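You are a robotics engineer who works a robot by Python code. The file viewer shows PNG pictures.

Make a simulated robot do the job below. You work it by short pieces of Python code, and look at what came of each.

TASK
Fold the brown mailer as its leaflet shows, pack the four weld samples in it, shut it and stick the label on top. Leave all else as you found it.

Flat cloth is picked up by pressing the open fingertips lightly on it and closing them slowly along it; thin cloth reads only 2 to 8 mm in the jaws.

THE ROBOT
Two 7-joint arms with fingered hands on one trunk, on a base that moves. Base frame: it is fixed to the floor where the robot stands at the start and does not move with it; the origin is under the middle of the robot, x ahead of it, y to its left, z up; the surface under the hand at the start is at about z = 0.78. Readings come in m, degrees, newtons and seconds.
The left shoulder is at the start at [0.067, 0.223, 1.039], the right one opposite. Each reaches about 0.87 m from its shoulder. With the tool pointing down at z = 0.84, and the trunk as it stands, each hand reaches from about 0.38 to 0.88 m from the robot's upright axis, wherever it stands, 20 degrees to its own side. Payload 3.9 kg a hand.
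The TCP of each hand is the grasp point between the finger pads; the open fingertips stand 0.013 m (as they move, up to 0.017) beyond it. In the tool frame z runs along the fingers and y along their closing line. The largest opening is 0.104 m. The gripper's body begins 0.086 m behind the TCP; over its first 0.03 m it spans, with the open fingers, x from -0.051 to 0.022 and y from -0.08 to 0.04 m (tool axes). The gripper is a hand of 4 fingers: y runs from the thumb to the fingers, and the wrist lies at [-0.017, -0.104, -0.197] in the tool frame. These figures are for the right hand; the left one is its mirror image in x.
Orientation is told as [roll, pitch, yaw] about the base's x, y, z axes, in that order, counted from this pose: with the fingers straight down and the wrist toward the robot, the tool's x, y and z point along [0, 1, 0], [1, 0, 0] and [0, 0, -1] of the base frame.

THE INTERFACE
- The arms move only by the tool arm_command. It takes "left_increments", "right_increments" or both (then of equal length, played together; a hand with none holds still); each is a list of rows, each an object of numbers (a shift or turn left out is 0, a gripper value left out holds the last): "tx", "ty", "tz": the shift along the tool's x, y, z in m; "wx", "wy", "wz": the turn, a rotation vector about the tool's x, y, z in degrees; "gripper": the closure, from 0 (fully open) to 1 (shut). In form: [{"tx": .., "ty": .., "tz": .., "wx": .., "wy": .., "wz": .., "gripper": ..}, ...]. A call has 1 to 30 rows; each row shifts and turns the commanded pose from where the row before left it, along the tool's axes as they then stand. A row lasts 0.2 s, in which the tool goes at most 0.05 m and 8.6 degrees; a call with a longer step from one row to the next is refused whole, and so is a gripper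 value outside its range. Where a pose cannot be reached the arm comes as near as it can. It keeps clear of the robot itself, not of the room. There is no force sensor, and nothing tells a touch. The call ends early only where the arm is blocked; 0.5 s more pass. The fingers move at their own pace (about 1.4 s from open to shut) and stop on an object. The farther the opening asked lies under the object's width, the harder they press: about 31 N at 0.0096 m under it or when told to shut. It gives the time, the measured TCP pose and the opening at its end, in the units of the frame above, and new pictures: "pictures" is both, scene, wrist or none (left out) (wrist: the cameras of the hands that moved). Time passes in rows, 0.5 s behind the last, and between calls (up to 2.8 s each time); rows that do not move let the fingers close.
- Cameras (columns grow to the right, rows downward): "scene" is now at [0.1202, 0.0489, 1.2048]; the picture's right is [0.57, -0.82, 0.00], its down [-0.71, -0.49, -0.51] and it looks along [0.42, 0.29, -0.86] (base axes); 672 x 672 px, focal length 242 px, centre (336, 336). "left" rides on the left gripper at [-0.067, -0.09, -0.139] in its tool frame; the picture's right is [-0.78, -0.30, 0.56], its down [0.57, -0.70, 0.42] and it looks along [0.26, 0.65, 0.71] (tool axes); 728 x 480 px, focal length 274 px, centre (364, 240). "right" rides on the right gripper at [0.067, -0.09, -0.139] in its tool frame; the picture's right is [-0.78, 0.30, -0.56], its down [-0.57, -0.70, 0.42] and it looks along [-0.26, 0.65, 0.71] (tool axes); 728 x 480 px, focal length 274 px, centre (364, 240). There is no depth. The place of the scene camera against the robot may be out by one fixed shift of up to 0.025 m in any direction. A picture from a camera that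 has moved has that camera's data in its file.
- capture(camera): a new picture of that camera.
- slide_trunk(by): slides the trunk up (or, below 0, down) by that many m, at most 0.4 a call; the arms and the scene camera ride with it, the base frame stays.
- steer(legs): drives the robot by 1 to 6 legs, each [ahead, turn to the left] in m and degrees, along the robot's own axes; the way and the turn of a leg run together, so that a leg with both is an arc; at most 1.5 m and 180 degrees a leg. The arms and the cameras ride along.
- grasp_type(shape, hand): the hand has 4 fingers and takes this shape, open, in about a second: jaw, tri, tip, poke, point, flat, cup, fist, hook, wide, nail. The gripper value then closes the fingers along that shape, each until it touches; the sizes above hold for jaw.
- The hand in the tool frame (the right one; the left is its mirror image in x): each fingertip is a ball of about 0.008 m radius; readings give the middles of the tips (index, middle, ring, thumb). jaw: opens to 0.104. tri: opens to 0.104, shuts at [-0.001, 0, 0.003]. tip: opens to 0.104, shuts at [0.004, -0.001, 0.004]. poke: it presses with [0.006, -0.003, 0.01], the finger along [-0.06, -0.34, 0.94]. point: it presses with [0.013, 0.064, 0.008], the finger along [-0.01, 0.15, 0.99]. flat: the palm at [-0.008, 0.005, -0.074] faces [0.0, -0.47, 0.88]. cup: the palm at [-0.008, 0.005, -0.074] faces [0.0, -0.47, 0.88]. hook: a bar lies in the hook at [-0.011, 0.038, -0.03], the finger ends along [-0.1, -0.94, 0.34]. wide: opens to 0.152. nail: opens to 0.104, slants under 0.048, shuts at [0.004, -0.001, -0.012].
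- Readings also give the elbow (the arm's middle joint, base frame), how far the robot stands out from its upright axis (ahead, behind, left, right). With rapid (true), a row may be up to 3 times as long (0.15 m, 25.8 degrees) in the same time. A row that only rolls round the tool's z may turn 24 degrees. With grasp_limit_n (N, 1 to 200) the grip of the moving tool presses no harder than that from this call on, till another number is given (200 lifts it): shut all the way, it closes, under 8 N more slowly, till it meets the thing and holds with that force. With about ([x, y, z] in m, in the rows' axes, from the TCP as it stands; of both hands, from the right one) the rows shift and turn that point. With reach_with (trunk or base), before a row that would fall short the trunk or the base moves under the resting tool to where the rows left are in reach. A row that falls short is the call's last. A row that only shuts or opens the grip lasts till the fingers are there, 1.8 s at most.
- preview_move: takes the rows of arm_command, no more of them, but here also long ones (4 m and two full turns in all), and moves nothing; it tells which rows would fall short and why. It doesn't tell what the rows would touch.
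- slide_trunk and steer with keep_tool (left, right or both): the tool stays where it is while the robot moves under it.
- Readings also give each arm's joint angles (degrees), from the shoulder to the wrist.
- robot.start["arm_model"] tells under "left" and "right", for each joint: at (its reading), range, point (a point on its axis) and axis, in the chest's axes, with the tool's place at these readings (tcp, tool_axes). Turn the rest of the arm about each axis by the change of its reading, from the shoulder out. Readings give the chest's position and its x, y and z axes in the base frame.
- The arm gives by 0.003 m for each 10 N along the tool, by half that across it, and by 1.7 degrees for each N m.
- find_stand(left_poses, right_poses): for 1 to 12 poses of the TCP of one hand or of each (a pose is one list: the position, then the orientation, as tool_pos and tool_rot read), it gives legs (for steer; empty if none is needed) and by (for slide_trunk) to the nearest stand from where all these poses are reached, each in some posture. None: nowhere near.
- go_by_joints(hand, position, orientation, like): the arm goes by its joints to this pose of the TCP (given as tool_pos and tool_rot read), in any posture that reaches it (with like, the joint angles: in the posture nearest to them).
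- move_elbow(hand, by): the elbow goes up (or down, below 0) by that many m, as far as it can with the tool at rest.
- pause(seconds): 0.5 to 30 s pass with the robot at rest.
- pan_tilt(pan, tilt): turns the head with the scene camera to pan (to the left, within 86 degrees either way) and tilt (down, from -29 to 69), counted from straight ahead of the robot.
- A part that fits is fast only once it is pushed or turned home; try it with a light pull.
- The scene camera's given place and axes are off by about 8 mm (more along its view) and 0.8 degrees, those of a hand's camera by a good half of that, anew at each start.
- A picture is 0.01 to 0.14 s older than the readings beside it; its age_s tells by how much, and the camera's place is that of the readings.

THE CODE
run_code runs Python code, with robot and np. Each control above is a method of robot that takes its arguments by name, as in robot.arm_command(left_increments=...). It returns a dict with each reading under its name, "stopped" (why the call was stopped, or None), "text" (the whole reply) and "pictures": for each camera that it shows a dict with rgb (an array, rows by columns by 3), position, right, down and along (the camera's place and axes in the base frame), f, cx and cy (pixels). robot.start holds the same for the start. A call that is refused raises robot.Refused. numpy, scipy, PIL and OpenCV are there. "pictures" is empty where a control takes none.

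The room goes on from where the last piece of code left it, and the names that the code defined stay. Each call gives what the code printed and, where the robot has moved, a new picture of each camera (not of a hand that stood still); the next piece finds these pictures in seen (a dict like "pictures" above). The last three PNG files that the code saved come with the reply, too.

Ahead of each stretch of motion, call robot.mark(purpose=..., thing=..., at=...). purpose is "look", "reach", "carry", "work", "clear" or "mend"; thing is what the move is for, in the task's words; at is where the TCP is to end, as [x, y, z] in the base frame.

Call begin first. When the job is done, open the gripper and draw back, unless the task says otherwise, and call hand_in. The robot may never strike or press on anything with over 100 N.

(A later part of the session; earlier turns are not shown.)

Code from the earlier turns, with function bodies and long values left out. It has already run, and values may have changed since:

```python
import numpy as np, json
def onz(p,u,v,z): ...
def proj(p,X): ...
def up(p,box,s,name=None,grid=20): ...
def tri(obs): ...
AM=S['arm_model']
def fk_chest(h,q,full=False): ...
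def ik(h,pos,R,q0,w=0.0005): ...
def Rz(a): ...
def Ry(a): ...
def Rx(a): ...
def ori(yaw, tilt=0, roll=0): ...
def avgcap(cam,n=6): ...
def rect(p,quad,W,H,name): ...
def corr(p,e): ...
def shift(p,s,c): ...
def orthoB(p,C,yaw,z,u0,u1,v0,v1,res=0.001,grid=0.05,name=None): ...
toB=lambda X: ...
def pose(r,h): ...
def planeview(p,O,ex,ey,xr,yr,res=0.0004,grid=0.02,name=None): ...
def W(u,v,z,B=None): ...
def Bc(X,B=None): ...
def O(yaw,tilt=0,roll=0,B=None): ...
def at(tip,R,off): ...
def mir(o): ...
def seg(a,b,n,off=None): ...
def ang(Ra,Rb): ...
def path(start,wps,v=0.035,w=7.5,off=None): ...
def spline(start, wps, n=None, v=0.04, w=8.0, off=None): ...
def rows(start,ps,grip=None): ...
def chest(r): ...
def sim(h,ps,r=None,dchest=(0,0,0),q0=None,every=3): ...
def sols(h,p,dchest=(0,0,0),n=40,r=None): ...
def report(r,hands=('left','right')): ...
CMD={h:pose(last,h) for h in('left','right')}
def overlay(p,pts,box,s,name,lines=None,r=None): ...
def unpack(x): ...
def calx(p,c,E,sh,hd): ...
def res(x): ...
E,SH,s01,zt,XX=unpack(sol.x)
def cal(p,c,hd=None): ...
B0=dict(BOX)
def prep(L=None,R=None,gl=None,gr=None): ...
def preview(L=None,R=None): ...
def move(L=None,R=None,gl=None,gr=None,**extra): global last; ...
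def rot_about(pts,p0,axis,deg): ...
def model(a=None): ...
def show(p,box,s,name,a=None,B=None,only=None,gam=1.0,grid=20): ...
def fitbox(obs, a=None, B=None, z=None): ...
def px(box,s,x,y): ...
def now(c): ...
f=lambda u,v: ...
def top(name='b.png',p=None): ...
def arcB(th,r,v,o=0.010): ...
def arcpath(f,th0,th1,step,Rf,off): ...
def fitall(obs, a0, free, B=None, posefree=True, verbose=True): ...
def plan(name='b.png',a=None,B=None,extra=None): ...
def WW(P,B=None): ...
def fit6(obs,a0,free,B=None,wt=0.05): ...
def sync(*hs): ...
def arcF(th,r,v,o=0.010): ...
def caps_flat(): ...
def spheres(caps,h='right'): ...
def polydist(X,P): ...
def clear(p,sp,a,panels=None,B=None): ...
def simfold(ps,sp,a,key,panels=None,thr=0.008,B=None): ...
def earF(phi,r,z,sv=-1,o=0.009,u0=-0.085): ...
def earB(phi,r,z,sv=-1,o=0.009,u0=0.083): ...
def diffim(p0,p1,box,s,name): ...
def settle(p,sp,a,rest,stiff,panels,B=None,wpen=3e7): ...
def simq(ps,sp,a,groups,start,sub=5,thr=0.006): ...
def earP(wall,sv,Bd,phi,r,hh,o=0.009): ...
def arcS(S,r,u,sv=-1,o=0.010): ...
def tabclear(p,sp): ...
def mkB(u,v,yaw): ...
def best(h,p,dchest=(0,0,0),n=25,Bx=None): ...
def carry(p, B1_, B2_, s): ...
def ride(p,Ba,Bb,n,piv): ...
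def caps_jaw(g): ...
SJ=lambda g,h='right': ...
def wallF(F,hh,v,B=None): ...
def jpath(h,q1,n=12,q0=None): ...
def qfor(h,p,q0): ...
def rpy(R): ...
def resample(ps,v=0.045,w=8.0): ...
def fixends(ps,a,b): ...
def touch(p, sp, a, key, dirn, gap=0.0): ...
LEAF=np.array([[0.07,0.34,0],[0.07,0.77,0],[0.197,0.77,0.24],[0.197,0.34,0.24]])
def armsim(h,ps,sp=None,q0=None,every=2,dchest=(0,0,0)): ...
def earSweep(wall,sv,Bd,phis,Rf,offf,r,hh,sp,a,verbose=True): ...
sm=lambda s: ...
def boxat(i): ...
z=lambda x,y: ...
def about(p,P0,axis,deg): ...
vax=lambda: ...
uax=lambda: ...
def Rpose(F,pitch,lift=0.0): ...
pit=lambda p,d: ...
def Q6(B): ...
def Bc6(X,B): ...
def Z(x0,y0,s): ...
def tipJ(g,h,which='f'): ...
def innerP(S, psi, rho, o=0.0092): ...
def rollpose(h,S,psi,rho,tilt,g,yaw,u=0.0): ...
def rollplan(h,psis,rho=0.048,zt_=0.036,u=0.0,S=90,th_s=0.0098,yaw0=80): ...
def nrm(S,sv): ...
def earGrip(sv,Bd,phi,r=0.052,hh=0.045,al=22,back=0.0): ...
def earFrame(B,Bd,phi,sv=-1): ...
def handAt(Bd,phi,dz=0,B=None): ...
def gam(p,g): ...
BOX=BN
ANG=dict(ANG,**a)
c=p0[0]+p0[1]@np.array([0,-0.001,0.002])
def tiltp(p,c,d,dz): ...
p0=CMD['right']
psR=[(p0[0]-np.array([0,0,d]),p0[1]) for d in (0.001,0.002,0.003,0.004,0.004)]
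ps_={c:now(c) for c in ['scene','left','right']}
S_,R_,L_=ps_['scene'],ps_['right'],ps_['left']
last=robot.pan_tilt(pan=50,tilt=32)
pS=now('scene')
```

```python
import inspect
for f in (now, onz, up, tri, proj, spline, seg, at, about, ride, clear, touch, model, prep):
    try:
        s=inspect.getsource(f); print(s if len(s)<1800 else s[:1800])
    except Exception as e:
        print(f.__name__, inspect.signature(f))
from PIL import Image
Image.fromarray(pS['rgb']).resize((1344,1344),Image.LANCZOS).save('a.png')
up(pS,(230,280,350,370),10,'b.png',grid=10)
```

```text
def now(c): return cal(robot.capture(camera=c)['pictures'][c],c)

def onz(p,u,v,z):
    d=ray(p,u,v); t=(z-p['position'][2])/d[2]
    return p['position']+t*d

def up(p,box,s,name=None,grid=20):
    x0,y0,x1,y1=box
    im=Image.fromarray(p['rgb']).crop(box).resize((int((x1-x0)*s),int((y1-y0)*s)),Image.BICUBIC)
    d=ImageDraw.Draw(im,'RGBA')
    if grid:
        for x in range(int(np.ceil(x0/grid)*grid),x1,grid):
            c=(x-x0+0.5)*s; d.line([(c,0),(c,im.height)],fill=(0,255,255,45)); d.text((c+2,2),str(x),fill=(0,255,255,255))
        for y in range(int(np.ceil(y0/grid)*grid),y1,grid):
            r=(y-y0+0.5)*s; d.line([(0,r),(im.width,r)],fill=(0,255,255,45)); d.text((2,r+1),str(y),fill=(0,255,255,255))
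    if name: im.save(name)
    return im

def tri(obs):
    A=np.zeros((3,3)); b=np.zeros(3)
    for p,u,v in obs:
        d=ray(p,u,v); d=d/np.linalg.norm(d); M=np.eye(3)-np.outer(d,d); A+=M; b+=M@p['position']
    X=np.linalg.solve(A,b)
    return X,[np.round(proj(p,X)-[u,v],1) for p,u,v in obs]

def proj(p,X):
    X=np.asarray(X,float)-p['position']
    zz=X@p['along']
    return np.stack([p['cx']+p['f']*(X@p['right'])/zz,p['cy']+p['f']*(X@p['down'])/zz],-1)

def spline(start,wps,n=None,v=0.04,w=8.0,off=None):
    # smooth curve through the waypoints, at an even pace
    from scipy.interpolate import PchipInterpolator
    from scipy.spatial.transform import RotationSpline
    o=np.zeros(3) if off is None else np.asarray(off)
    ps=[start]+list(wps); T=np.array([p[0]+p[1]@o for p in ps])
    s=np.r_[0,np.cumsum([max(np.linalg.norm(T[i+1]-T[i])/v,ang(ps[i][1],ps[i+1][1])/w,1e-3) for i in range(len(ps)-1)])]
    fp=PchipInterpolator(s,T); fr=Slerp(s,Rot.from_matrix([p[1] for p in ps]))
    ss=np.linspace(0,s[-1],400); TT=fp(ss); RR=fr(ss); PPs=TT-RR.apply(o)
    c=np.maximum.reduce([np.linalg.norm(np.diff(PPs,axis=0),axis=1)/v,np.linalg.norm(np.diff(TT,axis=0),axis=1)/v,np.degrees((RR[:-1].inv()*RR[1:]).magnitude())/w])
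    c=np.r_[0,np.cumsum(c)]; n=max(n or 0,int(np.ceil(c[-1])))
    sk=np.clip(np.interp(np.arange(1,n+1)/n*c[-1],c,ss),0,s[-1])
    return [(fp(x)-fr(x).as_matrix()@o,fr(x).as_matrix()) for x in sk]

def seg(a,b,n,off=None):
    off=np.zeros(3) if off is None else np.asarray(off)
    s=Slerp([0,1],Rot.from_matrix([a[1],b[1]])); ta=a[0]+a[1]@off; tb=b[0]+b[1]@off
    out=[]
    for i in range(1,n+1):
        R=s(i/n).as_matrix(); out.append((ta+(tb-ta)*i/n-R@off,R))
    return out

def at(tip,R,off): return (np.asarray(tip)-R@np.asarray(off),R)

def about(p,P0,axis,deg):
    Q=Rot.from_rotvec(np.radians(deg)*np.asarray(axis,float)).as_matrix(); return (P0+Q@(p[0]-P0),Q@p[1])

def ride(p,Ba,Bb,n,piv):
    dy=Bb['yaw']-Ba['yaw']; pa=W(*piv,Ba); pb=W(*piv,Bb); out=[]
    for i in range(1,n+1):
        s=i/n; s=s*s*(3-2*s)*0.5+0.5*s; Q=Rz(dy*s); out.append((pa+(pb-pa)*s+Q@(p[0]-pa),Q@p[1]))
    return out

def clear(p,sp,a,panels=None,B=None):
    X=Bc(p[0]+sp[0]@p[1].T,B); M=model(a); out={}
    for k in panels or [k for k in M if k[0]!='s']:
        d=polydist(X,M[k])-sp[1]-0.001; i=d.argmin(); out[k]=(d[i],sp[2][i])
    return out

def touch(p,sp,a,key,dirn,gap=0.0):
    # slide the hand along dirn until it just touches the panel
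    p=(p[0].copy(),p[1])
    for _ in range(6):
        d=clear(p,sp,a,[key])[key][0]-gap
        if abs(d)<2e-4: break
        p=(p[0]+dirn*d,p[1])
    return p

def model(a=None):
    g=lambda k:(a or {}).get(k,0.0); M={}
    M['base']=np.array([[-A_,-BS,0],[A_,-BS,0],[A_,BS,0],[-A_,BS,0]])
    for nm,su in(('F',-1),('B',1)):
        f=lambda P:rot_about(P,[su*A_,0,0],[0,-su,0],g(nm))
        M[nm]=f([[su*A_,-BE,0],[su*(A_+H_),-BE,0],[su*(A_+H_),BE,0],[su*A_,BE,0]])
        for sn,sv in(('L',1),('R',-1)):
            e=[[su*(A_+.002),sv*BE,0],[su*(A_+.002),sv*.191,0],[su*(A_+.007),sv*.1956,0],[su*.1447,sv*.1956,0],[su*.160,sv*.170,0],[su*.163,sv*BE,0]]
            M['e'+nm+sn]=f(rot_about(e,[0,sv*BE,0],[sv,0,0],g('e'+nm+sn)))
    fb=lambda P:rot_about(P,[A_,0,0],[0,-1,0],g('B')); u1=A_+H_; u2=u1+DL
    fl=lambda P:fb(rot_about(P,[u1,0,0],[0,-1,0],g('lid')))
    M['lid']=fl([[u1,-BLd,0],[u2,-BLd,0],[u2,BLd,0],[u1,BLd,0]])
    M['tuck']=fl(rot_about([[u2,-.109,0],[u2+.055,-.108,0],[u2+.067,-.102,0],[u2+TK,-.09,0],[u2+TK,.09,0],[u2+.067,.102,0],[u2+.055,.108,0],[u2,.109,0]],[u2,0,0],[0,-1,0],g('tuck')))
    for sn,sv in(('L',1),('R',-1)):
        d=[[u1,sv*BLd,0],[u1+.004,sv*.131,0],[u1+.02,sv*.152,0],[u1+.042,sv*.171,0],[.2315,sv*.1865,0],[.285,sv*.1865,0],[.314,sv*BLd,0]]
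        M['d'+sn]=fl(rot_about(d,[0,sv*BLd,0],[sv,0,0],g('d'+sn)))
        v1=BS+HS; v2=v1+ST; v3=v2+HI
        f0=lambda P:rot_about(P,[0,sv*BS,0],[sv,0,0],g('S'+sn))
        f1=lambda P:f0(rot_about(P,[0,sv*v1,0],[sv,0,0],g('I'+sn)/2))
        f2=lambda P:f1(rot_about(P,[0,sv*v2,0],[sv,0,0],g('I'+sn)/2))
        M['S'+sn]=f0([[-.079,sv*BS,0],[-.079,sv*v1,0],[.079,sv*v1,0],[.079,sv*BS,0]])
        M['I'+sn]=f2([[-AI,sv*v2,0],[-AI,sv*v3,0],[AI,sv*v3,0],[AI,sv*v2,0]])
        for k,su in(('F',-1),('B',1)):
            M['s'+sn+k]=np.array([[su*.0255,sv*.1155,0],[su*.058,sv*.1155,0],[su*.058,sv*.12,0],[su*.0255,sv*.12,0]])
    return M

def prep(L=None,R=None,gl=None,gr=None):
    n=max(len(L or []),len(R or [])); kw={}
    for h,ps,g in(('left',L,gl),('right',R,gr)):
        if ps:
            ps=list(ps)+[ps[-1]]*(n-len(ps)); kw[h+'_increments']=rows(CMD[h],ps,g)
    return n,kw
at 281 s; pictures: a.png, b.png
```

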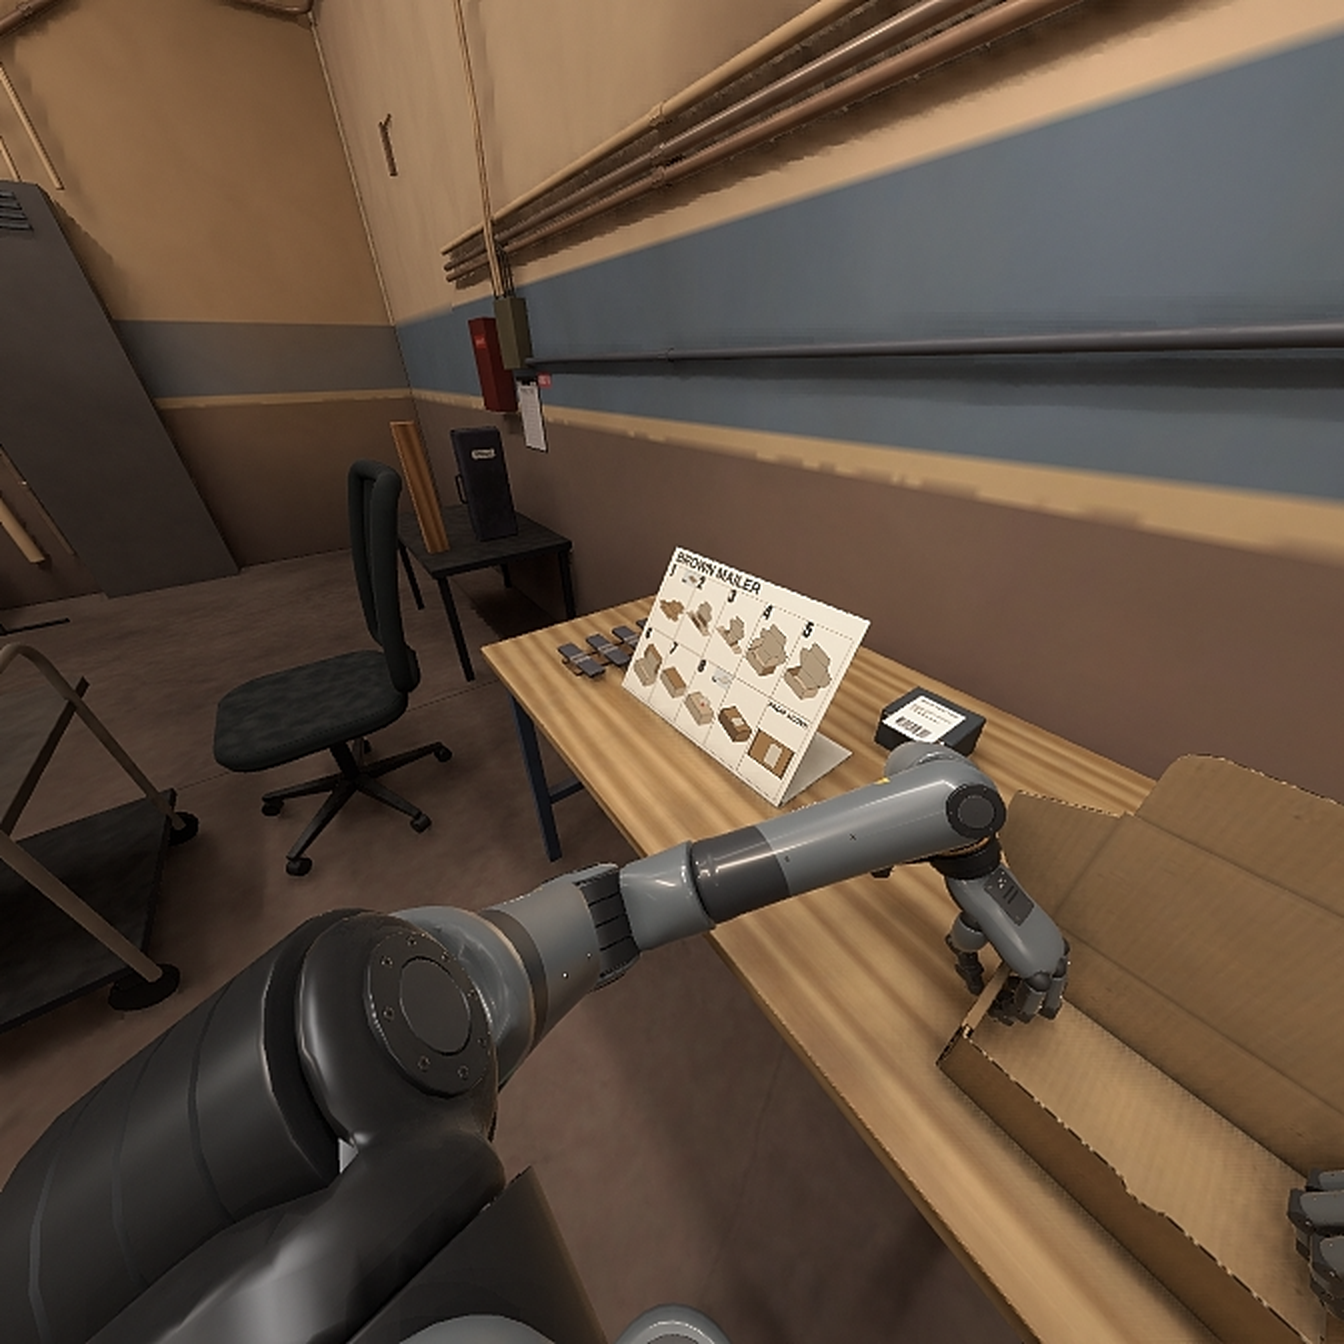

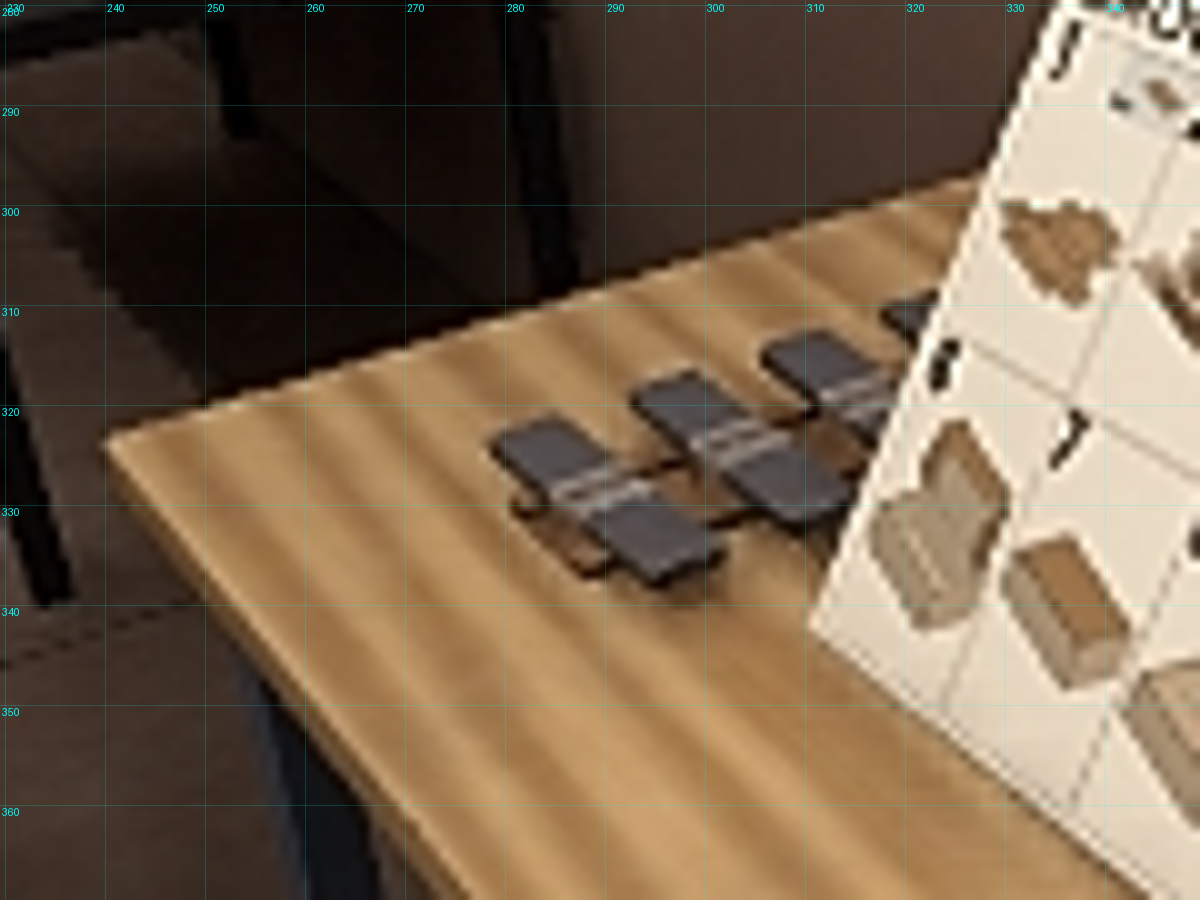

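```python
for z in (0.01,0.02,0.03):
    print('z',z)
    for px in [(278.5,324),(284.5,321),(301.5,334.5),(295,337.5),(292.5,319),(298.5,316.5),(308.5,331.5),(305.5,315),(311.5,312.5),(318,311)]:
        print(px,np.round(Bc(onz(pS,*px,zt+z),B0),3))
print('table corner',np.round(Bc(onz(pS,240,323,zt-.002),B0),3), np.round(Bc(onz(pS,327,297,zt-.002),B0),3))
print('block',[np.round(Bc(onz(pS,*px,zt),B0),3) for px in [(281,331),(288.5,337.5)]])
print('leaf',[np.round(Bc(onz(pS,*px,zt),B0),3) for px in [(310.5,342),(389,403),(425,377)]], np.round(LEAF,3))
print('chair wheels',[np.round(Bc(onz(pS,*px,0.03),B0),3) for px in [(149,433),(136,403),(210,412),(221,375)]])
print('chair seat',[np.round(Bc(onz(pS,*px,0.47),B0),3) for px in [(108,378),(110,352),(196,358),(185,327)]])
print('chair back top',[np.round(Bc(onz(pS,*px,z),B0),3) for px in [(190,232)] for z in (0.9,1.0,1.05)])
print('cart',[np.round(Bc(onz(pS,*px,0.05),B0),3) for px in [(72,492),(91,414)]])
print('table leg',np.round(Bc(onz(pS,276,429,0.0),B0),3))
print('base',Bc(np.array([-.129,.0007,0]),B0))
```

```text
z 0.01
(278.5, 324) [0.047 0.98  0.01 ]
(284.5, 321) [0.083 0.986 0.01 ]
(301.5, 334.5) [0.077 0.832 0.01 ]
(295, 337.5) [0.043 0.83  0.01 ]
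(292.5, 319) [0.122 0.978 0.01 ]
(298.5, 316.5) [0.158 0.981 0.01 ]
(308.5, 331.5) [0.114 0.832 0.01 ]
(305.5, 315) [0.192 0.971 0.01 ]
(311.5, 312.5) [0.23  0.973 0.01 ]
(318, 311) [0.265 0.965 0.01 ]
z 0.02
(278.5, 324) [0.04  0.963 0.02 ]
(284.5, 321) [0.075 0.97  0.02 ]
(301.5, 334.5) [0.069 0.818 0.02 ]
(295, 337.5) [0.036 0.816 0.02 ]
(292.5, 319) [0.113 0.962 0.02 ]
(298.5, 316.5) [0.148 0.964 0.02 ]
(308.5, 331.5) [0.105 0.818 0.02 ]
(305.5, 315) [0.182 0.954 0.02 ]
(311.5, 312.5) [0.219 0.957 0.02 ]
(318, 311) [0.253 0.948 0.02 ]
z 0.03
(278.5, 324) [0.032 0.947 0.03 ]
(284.5, 321) [0.066 0.953 0.03 ]
(301.5, 334.5) [0.061 0.804 0.03 ]
(295, 337.5) [0.028 0.802 0.03 ]
(292.5, 319) [0.104 0.945 0.03 ]
(298.5, 316.5) [0.138 0.947 0.03 ]
(308.5, 331.5) [0.096 0.804 0.03 ]
(305.5, 315) [0.172 0.938 0.03 ]
(311.5, 312.5) [0.208 0.94  0.03 ]
(318, 311) [0.242 0.932 0.03 ]
table corner [-0.078  1.132 -0.002] [ 0.425  1.094 -0.002]
block [array([0.032, 0.932, 0.   ]), array([0.029, 0.862, 0.   ])]
leaf [array([0.081, 0.771, 0.   ]), array([0.069, 0.343, 0.   ]), array([0.252, 0.337, 0.   ])] [[0.07  0.34  0.   ]
 [0.07  0.77  0.   ]
 [0.197 0.77  0.24 ]
 [0.197 0.34  0.24 ]]
chair wheels [array([-0.672,  1.552, -0.751]), array([-0.707,  1.905, -0.751]), array([-0.328,  1.471, -0.751]), array([-0.143,  1.807, -0.751])]
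chair seat [array([-0.692,  1.602, -0.311]), array([-0.674,  1.899, -0.311]), array([-0.282,  1.475, -0.311]), array([-0.243,  1.926, -0.311])]
chair back top [array([0.233, 3.246, 0.119]), array([0.098, 2.535, 0.219]), array([0.03 , 2.179, 0.269])]
cart [array([-1.013,  1.381, -0.731]), array([-0.945,  1.961, -0.731])]
table leg [-0.043  1.077 -0.781]
base [-0.50817879 -0.05055143 -0.78098793]
at 281 s; pictures: none, as the robot has not moved
```

```python
print(robot.start['stands out'], robot.start['robot x, y, heading'])
def chestAt(u,v,hd,z=1.14):
    p=W(u,v,0,B0); p[2]=z; return p,Rz(B0['yaw']+hd)
def asim(h,ps,ch,q0,sp=None,every=3,quiet=False):
    cp,cR=ch; q=np.array(q0,float); rg=np.array(AM[h]['range'],float); worst=[0,999,999]
    for i,p in enumerate(ps):
        q,e,er=ik(h,cR.T@(p[0]-cp),cR.T@p[1],q); pts=fk_chest(h,q,True)[2]@cR.T+cp
        X=Bc(np.linspace(pts[3],pts[5],12),B0); dl=(polydist(X,LEAF)-0.055).min(); dh=9
        if sp is not None: dh=(polydist(Bc(p[0]+sp[0]@p[1].T,B0),LEAF)-sp[1]).min()
        mg=np.minimum(q-rg[:,0],rg[:,1]-q).min(); worst=[max(worst[0],e),min(worst[1],mg),min(worst[2],dl,dh)]
        if not quiet and (i%every==0 or i==len(ps)-1 or e>0.002): print(h,i,np.round(q).astype(int).tolist(),'err',round(e,3),'mg',round(mg),'elbow',np.round(Bc(pts[3],B0),2),'wrist',np.round(Bc(pts[5],B0),2),'leaf arm/hand',int(dl*1000),int(dh*1000))
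    return q,np.round(worst,3)
```

```text
[0.578, 0.235, 0.523, 0.351] [0.0002, 0.001, -0.2]
at 281 s; pictures: none, as the robot has not moved
```

```python
def P0(u,v,z,yaw=0,tilt=0,roll=0): return (W(u,v,z,B0),O(yaw,tilt,roll,B0))
qL=np.array(last['left_joint angles']); qR=np.array(last['right_joint angles'])
for (bu,bv,hd,z,bx) in [(-.44,.36,-30,1.14,(-.01,.06,-30)),(-.47,.38,-30,1.14,(-.01,.08,-30)),(-.47,.38,-20,1.14,(-.01,.08,-25)),(-.47,.38,-20,1.2,(-.01,.08,-25)),(-.45,.34,-20,1.14,(-.01,.06,-25)),(-.43,.32,-15,1.14,(-.01,.06,-20)),(-.43,.32,-25,1.2,(-.01,.06,-25))]:
    ch=chestAt(bu,bv,hd,z); Bx=mkB(*bx)
    st=(W(0.005,0,0.015,Bx),O(0,0,0,Bx))
    wps=[(W(0.005,0,0.13,Bx),O(0,0,0,Bx)),P0(0.04,0.3,0.18,-15),P0(0.08,0.55,0.2,0),P0(0.1,0.85,0.16,0),P0(0.268,0.88,0.08,-3),P0(0.268,0.88,0.017,-3)]
    ps=[st]+path(st,wps,v=0.05)
    q0=ik('left',ch[1].T@(st[0]-ch[0]),ch[1].T@st[1],[26,30,-21,102,74,-87,0])[0]
    q,w=asim('left',ps,ch,q0,SJ(.6,'left'),quiet=True)
    print((bu,bv,hd,z),'q0',np.round(q0),'qend',np.round(q),w)
```

```text
(-0.44, 0.36, -30, 1.14) q0 [ 28.  12. -53. 101.  -3. -89.  62.] qend [ 41.  44.  93.  50. -11. -75. -59.] [0.01  0.    0.022]
(-0.47, 0.38, -30, 1.14) q0 [ 30.  12. -51.  98.  -1. -86.  60.] qend [  9.  50.  44.  56.  42. -67. -26.] [0.011 0.    0.022]
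(-0.47, 0.38, -20, 1.14) q0 [ 38.   3. -57.  87.   0. -85.  64.] qend [ 23.  47.  29.  53.  40. -65. -24.] [0.    0.    0.022]
(-0.47, 0.38, -20, 1.2) q0 [ 34.   2. -59.  80.  -3. -76.  66.] qend [ 24.  48.  22.  42.  47. -54. -28.] [0.    5.345 0.022]
(-0.45, 0.34, -20, 1.14) q0 [ 33.   5. -58.  94.  -2. -88.  64.] qend [ 22.  50.  33.  48.  42. -65. -30.] [0.005 0.    0.022]
(-0.43, 0.32, -15, 1.14) q0 [ 33.   2. -63.  95.  -4. -91.  68.] qend [ 27.  48.  29.  47.  42. -65. -32.] [0.009 0.    0.022]
(-0.43, 0.32, -25, 1.2) q0 [ 22.  10. -58.  97. -10. -83.  66.] qend [ 27.  50.  62.  32.  24. -62. -50.] [0.003 0.    0.022]
at 281 s; pictures: none, as the robot has not moved
```

```python
def test(bu,bv,hd,z,bx,wf,quiet=True):
    ch=chestAt(bu,bv,hd,z); Bx=mkB(*bx)
    st=(W(0.005,0,0.015,Bx),O(0,0,0,Bx))
    wps=[(W(0.005,0,0.13,Bx),O(0,0,0,Bx))]+wf+[P0(0.268,0.88,0.08,-3),P0(0.268,0.88,0.017,-3)]
    ps=[st]+path(st,wps,v=0.05)
    q0=ik('left',ch[1].T@(st[0]-ch[0]),ch[1].T@st[1],[26,40,-21,102,74,-87,0])[0]
    q,w=asim('left',ps,ch,q0,SJ(.6,'left'),every=2,quiet=quiet)
    print((bu,bv,hd,z),'q0',np.round(q0),'qend',np.round(q),w)
wA=[P0(0.04,0.3,0.18,-25),P0(0.08,0.55,0.2,-25),P0(0.09,0.86,0.16,-10)]
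wB=[P0(0.06,0.27,0.24,-20),P0(0.15,0.5,0.29,-15),P0(0.17,0.8,0.29,-5),P0(0.24,0.88,0.2,-3)]
for c in [(-.47,.38,-20,1.14,(-.01,.08,-25)),(-.49,.40,-20,1.17,(-.01,.08,-25)),(-.49,.38,-15,1.17,(-.01,.08,-25))]:
    for wf in (wA,wB): test(*c,wf)
test(-.48,.39,-20,1.17,(-.01,.08,-25),wA,False)
```

```text
(-0.47, 0.38, -20, 1.14) q0 [ 52.  14. -71.  91.  16. -83.  79.] qend [ 17.  54.  16.  55.  53. -60. -18.] [0.    1.886 0.025]
(-0.47, 0.38, -20, 1.14) q0 [ 52.  14. -71.  91.  16. -83.  79.] qend [ 19.  53.  19.  54.  50. -61. -19.] [0.    6.681 0.025]
(-0.49, 0.4, -20, 1.17) q0 [ 51.   9. -71.  80.  15. -76.  77.] qend [ 23.  54.   8.  47.  55. -53. -18.] [0.    6.625 0.025]
(-0.49, 0.4, -20, 1.17) q0 [ 51.   9. -71.  80.  15. -76.  77.] qend [ 24.  52.  12.  46.  52. -55. -19.] [ 0.    11.506  0.025]
(-0.49, 0.38, -15, 1.17) q0 [ 58.   9. -79.  81.  21. -73.  81.] qend [ 38.  55. -12.  32.  69. -48. -24.] [0.    7.721 0.025]
(-0.49, 0.38, -15, 1.17) q0 [ 58.   9. -79.  81.  21. -73.  81.] qend [ 38.  54. -10.  32.  66. -49. -24.] [ 0.    19.242  0.025]
left 0 [50, 11, -72, 84, 14, -78, 78] err 0.0 mg 34 elbow [-0.12  0.49  0.21] wrist [-0.09  0.14  0.21] leaf arm/hand 199 239
left 2 [54, 12, -66, 92, 19, -87, 75] err 0.0 mg 28 elbow [-0.1   0.48  0.23] wrist [-0.09  0.14  0.29] leaf arm/hand 203 248
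left 4 [53, 19, -60, 104, 21, -93, 72] err 0.0 mg 22 elbow [-0.09  0.52  0.24] wrist [-0.08  0.18  0.34] leaf arm/hand 193 211
left 6 [45, 33, -53, 119, 24, -95, 67] err 0.0 mg 20 elbow [-0.09  0.6   0.23] wrist [-0.07  0.27  0.36] leaf arm/hand 191 131
left 8 [36, 46, -42, 131, 30, -94, 61] err 0.0 mg 13 elbow [-0.1   0.68  0.24] wrist [-0.05  0.36  0.38] leaf arm/hand 210 69
left 10 [23, 57, -27, 138, 37, -89, 54] err 0.0 mg 6 elbow [-0.15  0.75  0.25] wrist [-0.03  0.44  0.38] leaf arm/hand 217 56
left 12 [6, 62, -7, 140, 45, -84, 43] err 0.0 mg 4 elbow [-0.2   0.79  0.25] wrist [-0.02  0.53  0.39] leaf arm/hand 209 47
left 14 [-7, 60, 13, 137, 53, -82, 28] err 0.0 mg 7 elbow [-0.25  0.81  0.25] wrist [-0.01  0.61  0.4 ] leaf arm/hand 202 38
left 16 [-18, 54, 26, 133, 57, -81, 17] err 0.0 mg 11 elbow [-0.3   0.82  0.23] wrist [-0.01  0.69  0.39] leaf arm/hand 196 31
left 18 [-23, 51, 36, 126, 60, -79, 7] err 0.0 mg 18 elbow [-0.33  0.82  0.23] wrist [-0.01  0.77  0.37] leaf arm/hand 191 25
left 20 [-24, 51, 42, 115, 63, -78, -2] err 0.0 mg 29 elbow [-0.34  0.82  0.23] wrist [-0.01  0.85  0.36] leaf arm/hand 199 36
left 22 [-17, 55, 37, 99, 62, -73, -6] err 0.0 mg 42 elbow [-0.3   0.82  0.24] wrist [0.03 0.9  0.34] leaf arm/hand 173 69
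left 24 [4, 58, 21, 75, 58, -65, -9] err 0.0 mg 50 elbow [-0.21  0.8   0.25] wrist [0.12 0.9  0.3 ] leaf arm/hand 106 59
left 26 [19, 56, 11, 54, 56, -58, -15] err 0.0 mg 52 elbow [-0.16  0.76  0.25] wrist [0.16 0.9  0.25] leaf arm/hand 77 25
left 27 [20, 54, 10, 49, 56, -54, -18] err 0.0 mg 47 elbow [-0.15  0.75  0.25] wrist [0.16 0.9  0.21] leaf arm/hand 71 24
(-0.48, 0.39, -20, 1.17) q0 [ 50.  11. -72.  84.  14. -78.  78.] qend [ 20.  54.  10.  49.  56. -54. -18.] [0.    4.372 0.025]
at 281 s; pictures: none, as the robot has not moved
```

```python
test(-.50,.40,-25,1.18,(0.0,.08,-28),wA); test(-.50,.40,-25,1.18,(0.0,.08,-28),wB)
robot.mark(purpose="look",thing="floor behind the robot, before carrying the brown mailer",at=[float(x) for x in last['right_tool_pos']])
last=robot.pan_tilt(pan=-86,tilt=35)
pR=cal(last['pictures']['scene'],'scene')
```

```text
(-0.5, 0.4, -25, 1.18) q0 [ 42.  10. -60.  81.   7. -75.  67.] qend [ 22.  53.  20.  41.  51. -54. -25.] [0.    6.698 0.025]
(-0.5, 0.4, -25, 1.18) q0 [ 42.  10. -60.  81.   7. -75.  67.] qend [ 23.  51.  25.  40.  46. -56. -26.] [0.    7.268 0.025]
at 283 s; pictures: scene
```

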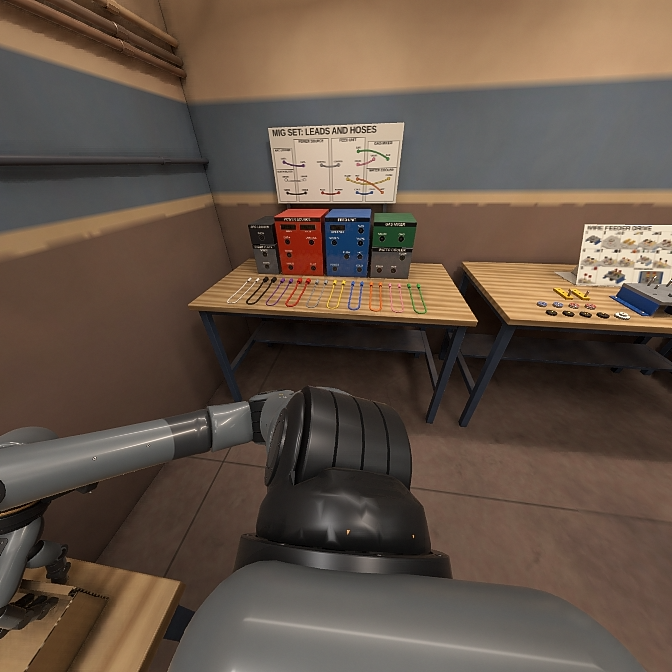

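```python
print('bench',[np.round(Bc(onz(pR,*px,zt),B0),2) for px in [(188,305),(476,321)]])
pL0=pose(last,'left'); pR0=pose(last,'right'); BOXa=dict(BOX)
robot.mark(purpose="carry",thing="brown mailer",at=[float(x) for x in W(0.0,0.08,0.03,B0)])
last=robot.pan_tilt(pan=20,tilt=50)
last=robot.slide_trunk(by=0.04)
sync('left','right'); report(last)
p=now('scene'); up(p,(250,250,672,672),2.5,'a.png',grid=0)
Image.fromarray(now('left')['rgb']).save('b.png'); Image.fromarray(now('right')['rgb']).save('c.png')
```

```text
bench [array([ 0.36, -1.18,  0.  ]), array([-0.98, -1.09,  0.  ])]
t 286.7 stopped None
left err mm [0. 0. 0.] deg 0.0 w 0.0101 q [ 26.  29. -21. 102.  73. -88. -51.]
   tips(box mm) [[-10, 110, 64], [9, 109, 65], [29, 108, 69], [-2, 132, 65]] tool [[-7.8, 11.8, 4.4], [10.8, 12.0, 3.4], [30.9, 13.3, -0.3], [0.4, -10.4, 2.0]]
right err mm [0. 0. 0.] deg 0.0 w 0.0131 q [ 24.  41. -22. 106.  77. -86. -48.]
   tips(box mm) [[-14, -109, 64], [7, -109, 63], [25, -110, 66], [-6, -131, 66]] tool [[8.4, 14.8, 3.2], [-12.0, 14.7, 4.2], [-30.6, 13.6, 1.0], [0.2, -7.9, 1.8]]
at 287 s; pictures: scene, right, left, a.png, b.png, c.png
```

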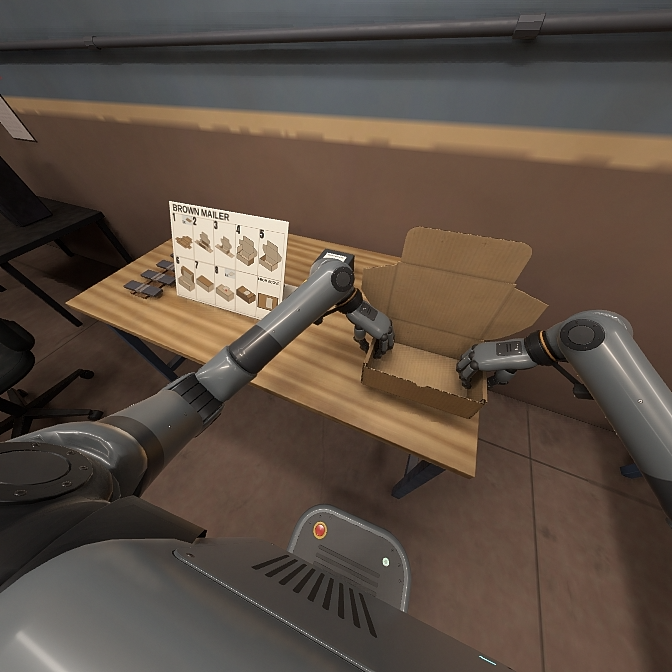

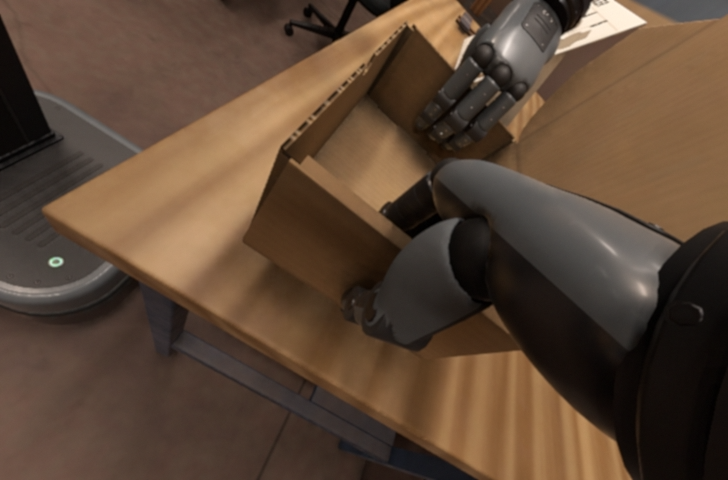

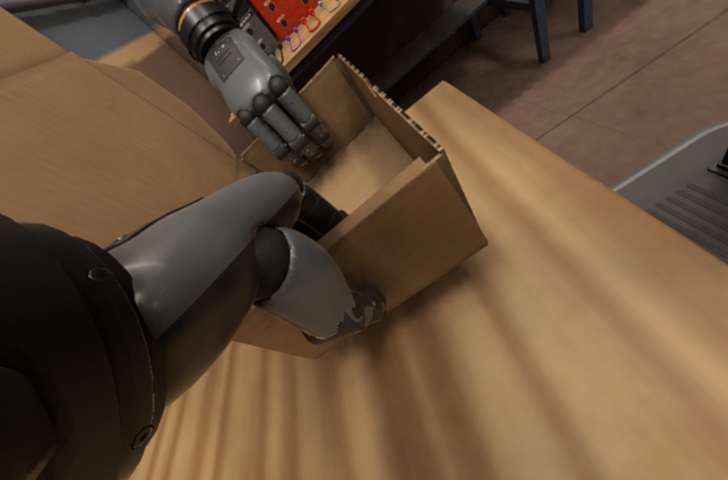

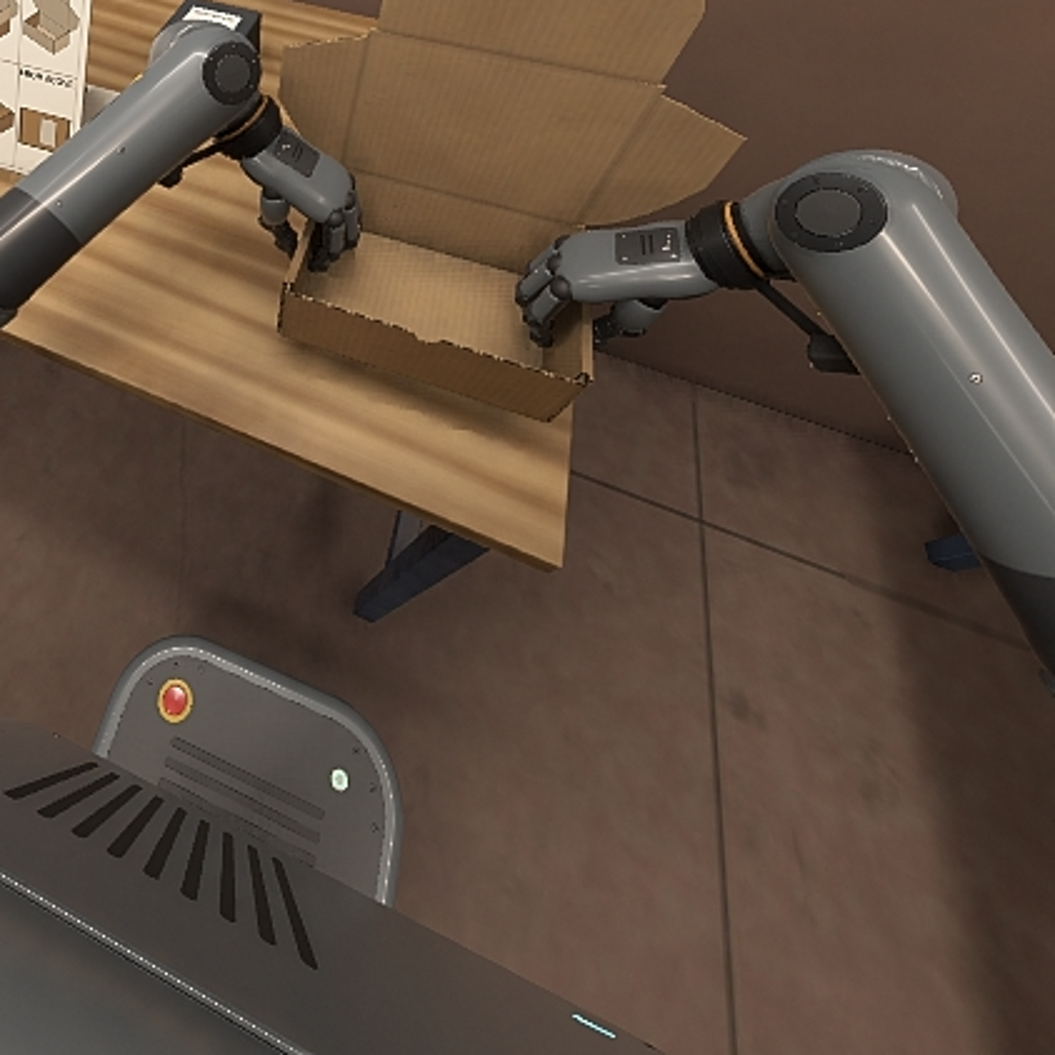

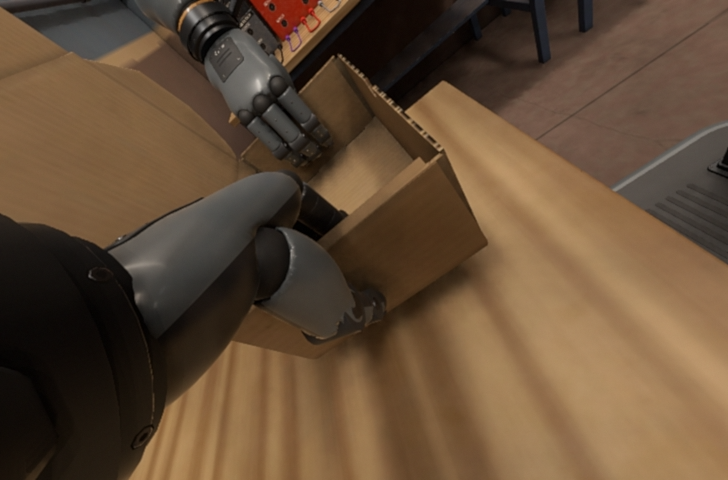

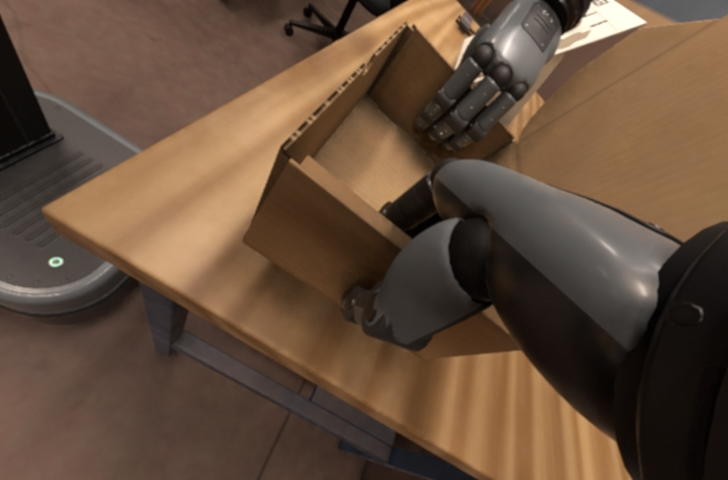

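```python
ax=np.r_[last['robot x, y, heading'][:2],0]
for z in (0.12,0.2,0.28):
    print(z,[np.round(Bc(onz(p,*px,z),B0)[:2]-Bc(ax,B0)[:2],2) for px in [(322,505),(350,513),(398,540),(410,575),(290,545)]])
print('leg foot',np.round(Bc(onz(p,396,497,0),B0)[:2]-Bc(ax,B0)[:2],2))
print(np.round(Bc(ax,B0),3),last['robot x, y, heading'][2]-B0['yaw'])
```

```text
0.12 [array([0.22, 0.15]), array([0.23, 0.03]), array([ 0.21, -0.17]), array([ 0.13, -0.23]), array([0.06, 0.22])]
0.2 [array([0.22, 0.14]), array([0.23, 0.03]), array([ 0.21, -0.16]), array([ 0.13, -0.21]), array([0.07, 0.21])]
0.28 [array([0.21, 0.14]), array([0.22, 0.03]), array([ 0.21, -0.14]), array([ 0.14, -0.19]), array([0.07, 0.2 ])]
leg foot [ 0.37 -0.15]
[-0.508 -0.051 -0.781] -0.4283970355978468
at 287 s; pictures: none, as the robot has not moved
```

```python
robot.mark(purpose="carry",thing="brown mailer",at=[float(x) for x in W(0.0,0.08,0.03,B0)])
last=robot.steer(legs=[[0,-90.5],[-0.45,0]])
sync('left','right'); print(last['stopped'],last['t'],last['robot x, y, heading'])
ax=np.r_[last['robot x, y, heading'][:2],0]; print(np.round(Bc(ax,B0),3),last['robot x, y, heading'][2]-B0['yaw'])
print(last['left_gripper_width'],last['right_gripper_width'])
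```

```text
None 293.4 [-0.2533, 0.4346, -74.5]
[-0.502  0.401 -0.781] -91.22839703559785
0.008 0.0115
at 293 s; pictures: scene, right, left
```

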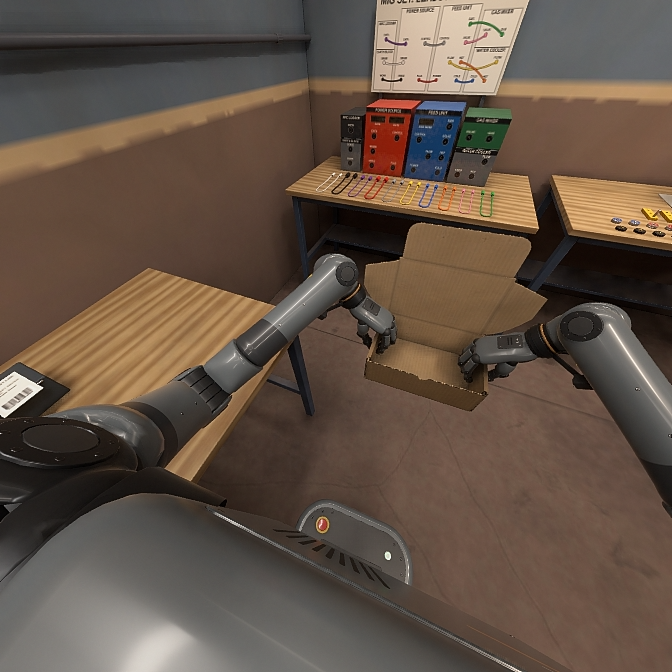

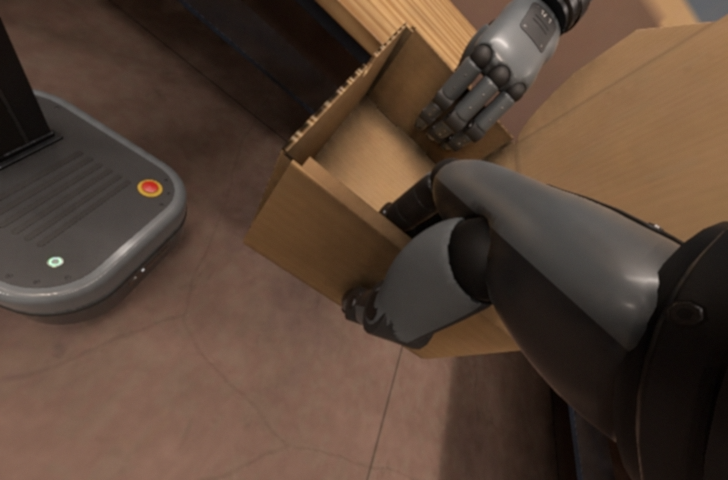

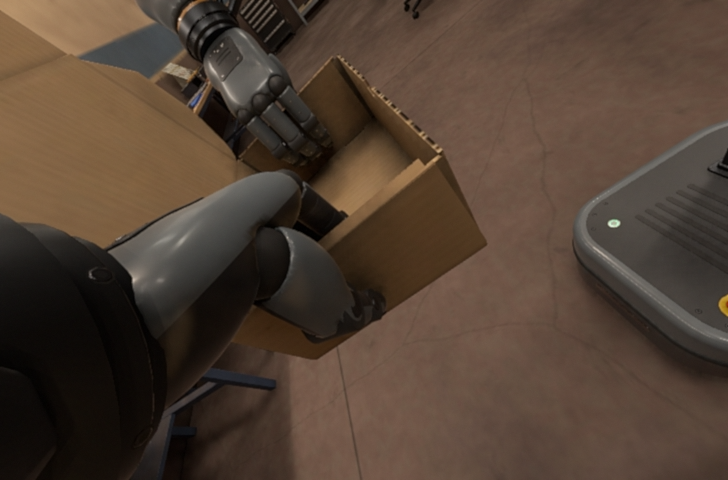

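```python
ANG.update(SL=90,SR=90,IL=180,IR=180,eFR=90,eBR=90)
def boxnow():
    # box pose from the mean of both hands (as when it was gripped)
    l=pose(last,'left')[0]; r=pose(last,'right')[0]; d=l-r; d0=pL0[0]-pR0[0]
    dy=np.degrees(np.arctan2(d[1],d[0])-np.arctan2(d0[1],d0[0])); dy=(dy+180)%360-180
    return {'C':(l+r)/2+Rz(dy)@(BOXa['C']-(pL0[0]+pR0[0])/2),'yaw':BOXa['yaw']+dy}
Bn=boxnow(); print(Bc(Bn['C'],B0),Bn['yaw']-B0['yaw'])
ok=True
for turn in (60,65,68):
    Q=Rz(turn); f=lambda X:(np.asarray(X)-ax)@Q.T+ax
    pl=pose(last,'left'); sp=SJ(.95,'left')
    dh=(polydist(Bc(f(pl[0]+sp[0]@pl[1].T),B0),LEAF)-sp[1]).min()
    db=polydist(Bc(f(WW(np.vstack(list(model(ANG).values())),Bn)),B0),LEAF).min()
    wr=pl[0]+pl[1]@np.array([.017,-.104,-.197]); da=polydist(Bc(f(np.linspace(last['left_elbow'],wr,15)),B0),LEAF).min()-0.055
    print(turn,np.round([dh,db,da],3),np.round(Bc(f(Bn['C']),B0),3)); ok&=min(dh,db,da)>0.02
if ok:
    robot.mark(purpose="carry",thing="brown mailer",at=[float(x) for x in W(0.0,0.08,0.03,B0)])
    last=robot.steer(legs=[[0,65]])
    sync('left','right'); print(last['stopped'],last['t'],last['robot x, y, heading'])
    ax=np.r_[last['robot x, y, heading'][:2],0]; print(np.round(Bc(ax,B0),3),last['robot x, y, heading'][2]-B0['yaw'])
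    Bn=boxnow(); print(Bc(Bn['C'],B0),Bn['yaw']-B0['yaw'])
```

```text
[-0.54263585 -0.12619559  0.03595   ] -92.18701355942791
60 [0.074 0.138 0.067] [-0.066  0.102  0.036]
65 [0.059 0.084 0.052] [-0.042  0.142  0.036]
68 [0.057 0.053 0.05 ] [-0.029  0.166  0.036]
None 297.0 [-0.2523, 0.433, -8.9]
[-0.502  0.399 -0.781] -25.62839703559785
[-0.04062844  0.14387431  0.0375    ] -26.951337931539328
at 297 s; pictures: scene, right, left
```

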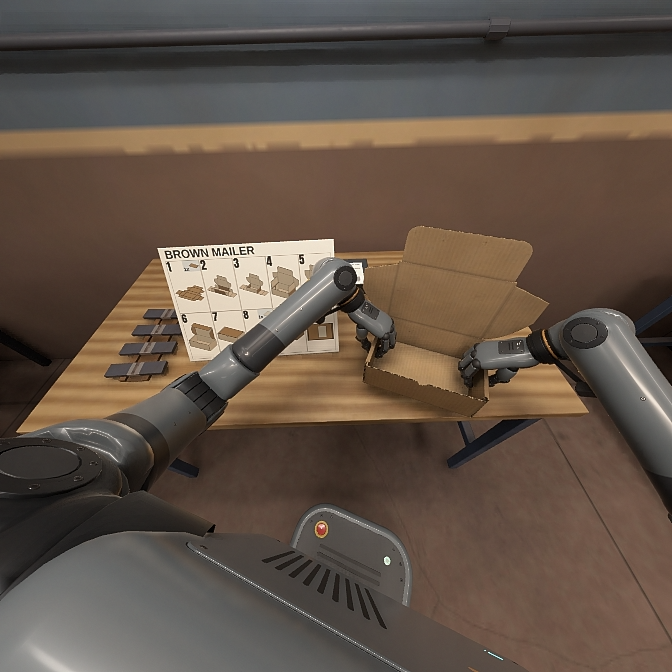

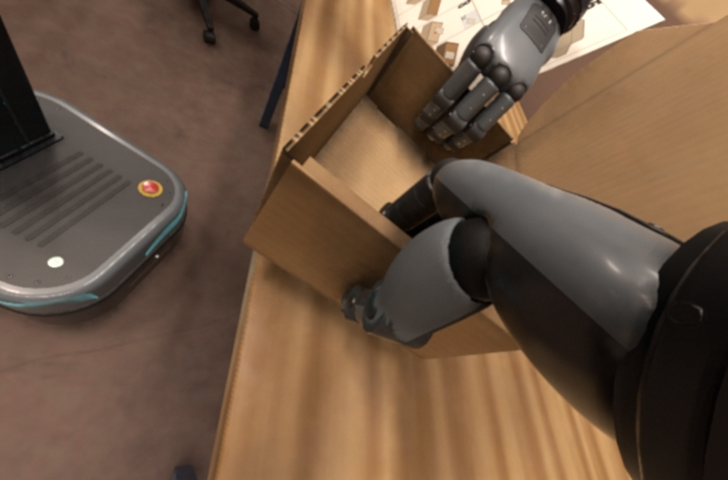

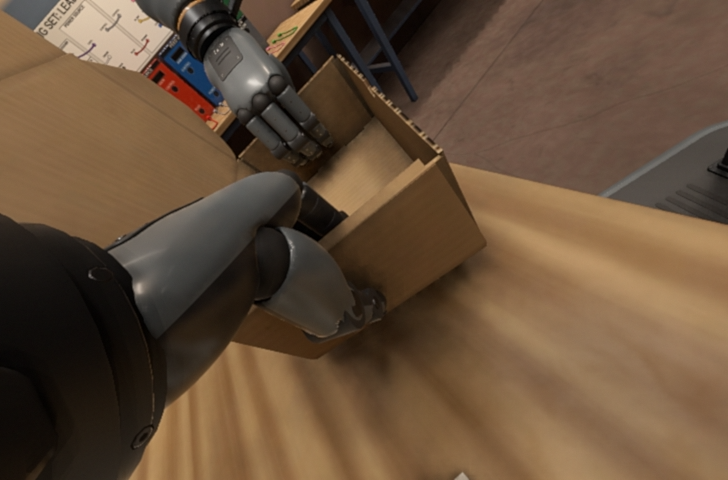

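```python
Bt=mkB(0.003,0.07,-27)
def carry(h,n=7):
    p0=CMD[h]; out=[]; dy=Bt['yaw']-Bn['yaw']
    for i in range(1,n+1):
        s=min(1,i/(n-2)); s=s*s*(3-2*s); sz=np.interp(i,[0,2,n-2,n-1,n],[0,0.1,0.75,0.95,1.04])
        c=Bn['C']+(Bt['C']-Bn['C'])*[s,s,sz]; Q=Rz(dy*s); out.append((c+Q@(p0[0]-Bn['C']),Q@p0[1]))
    return out
L=carry('left'); R=carry('right')
armsim('left',L,SJ(.95,'left'),every=3); armsim('right',R,every=3); preview(L,R)
robot.mark(purpose="carry",thing="brown mailer",at=[float(x) for x in R[-1][0]])
BOX=Bt
move(L,R)
pS2=now('scene'); show(pS2,(300,200,600,450),4,'a.png',ANG,BOX)
print('leaf px',np.round(proj(pS2,WW(LEAF,B0))))
up(pS2,(90,235,230,405),7,'b.png',grid=10)
```

```text
left 0 [28, 28, -22, 100, 73, -87, -51] err 0.0 margin 28 wrist [0.09 0.34 0.25] leaf 47
left 3 [38, 22, -26, 81, 72, -83, -56] err 0.0 margin 32 wrist [0.12 0.28 0.24] leaf 29
left 6 [40, 20, -27, 76, 71, -81, -59] err 0.0 margin 34 wrist [0.13 0.28 0.22] leaf 25
right 0 [25, 41, -22, 105, 78, -86, -50] err 0.0 margin 29 wrist [-0.13 -0.07  0.27] leaf 449
right 3 [33, 39, -23, 87, 80, -86, -60] err 0.0 margin 29 wrist [-0.09 -0.13  0.25] leaf 478
right 6 [34, 38, -24, 82, 79, -85, -63] err 0.0 margin 30 wrist [-0.09 -0.13  0.23] leaf 479
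rows 7 every row is in reach
left fingertips at the last pose, as now bent (base frame): [[0.334, 0.373, 0.807], [0.353, 0.369, 0.807], [0.372, 0.364, 0.81], [0.346, 0.393, 0.807]]
right fingertips at the last pose, as now bent (base frame): [[0.292, 0.157, 0.806], [0.311, 0.154, 0.806], [0.331, 0.151, 0.809], [0.296, 0.134, 0.81]]
t 298.8 stopped None
  >> left joints allow a turn about the tool's z of: [50.0, -130.0]
  >> right joints allow a turn about the tool's z of: [200.0, -120.0]
left err mm [-0.7 -0.9  2.9] deg 0.4 w 0.0083 q [ 40.  20. -27.  76.  72. -81. -59.]
   tips(box mm) [[-10, 108, 29], [8, 108, 29], [28, 107, 33], [-3, 130, 29]] tool [[-7.8, 11.8, 4.4], [10.8, 12.0, 3.4], [30.9, 13.3, -0.3], [-0.1, -9.7, 1.8]]
right err mm [-0.1 -1.5  2.3] deg 0.3 w 0.01 q [ 34.  38. -24.  82.  79. -85. -64.]
   tips(box mm) [[-14, -113, 27], [6, -112, 27], [24, -111, 31], [-7, -134, 32]] tool [[8.0, 13.7, 4.5], [-12.0, 14.7, 4.2], [-30.6, 14.8, 0.1], [0.8, -7.5, 0.6]]
leaf px [[337. 351.]
 [184. 365.]
 [150. 264.]
 [330. 252.]]
at 299 s; pictures: scene, right, left, a.png, b.png
```

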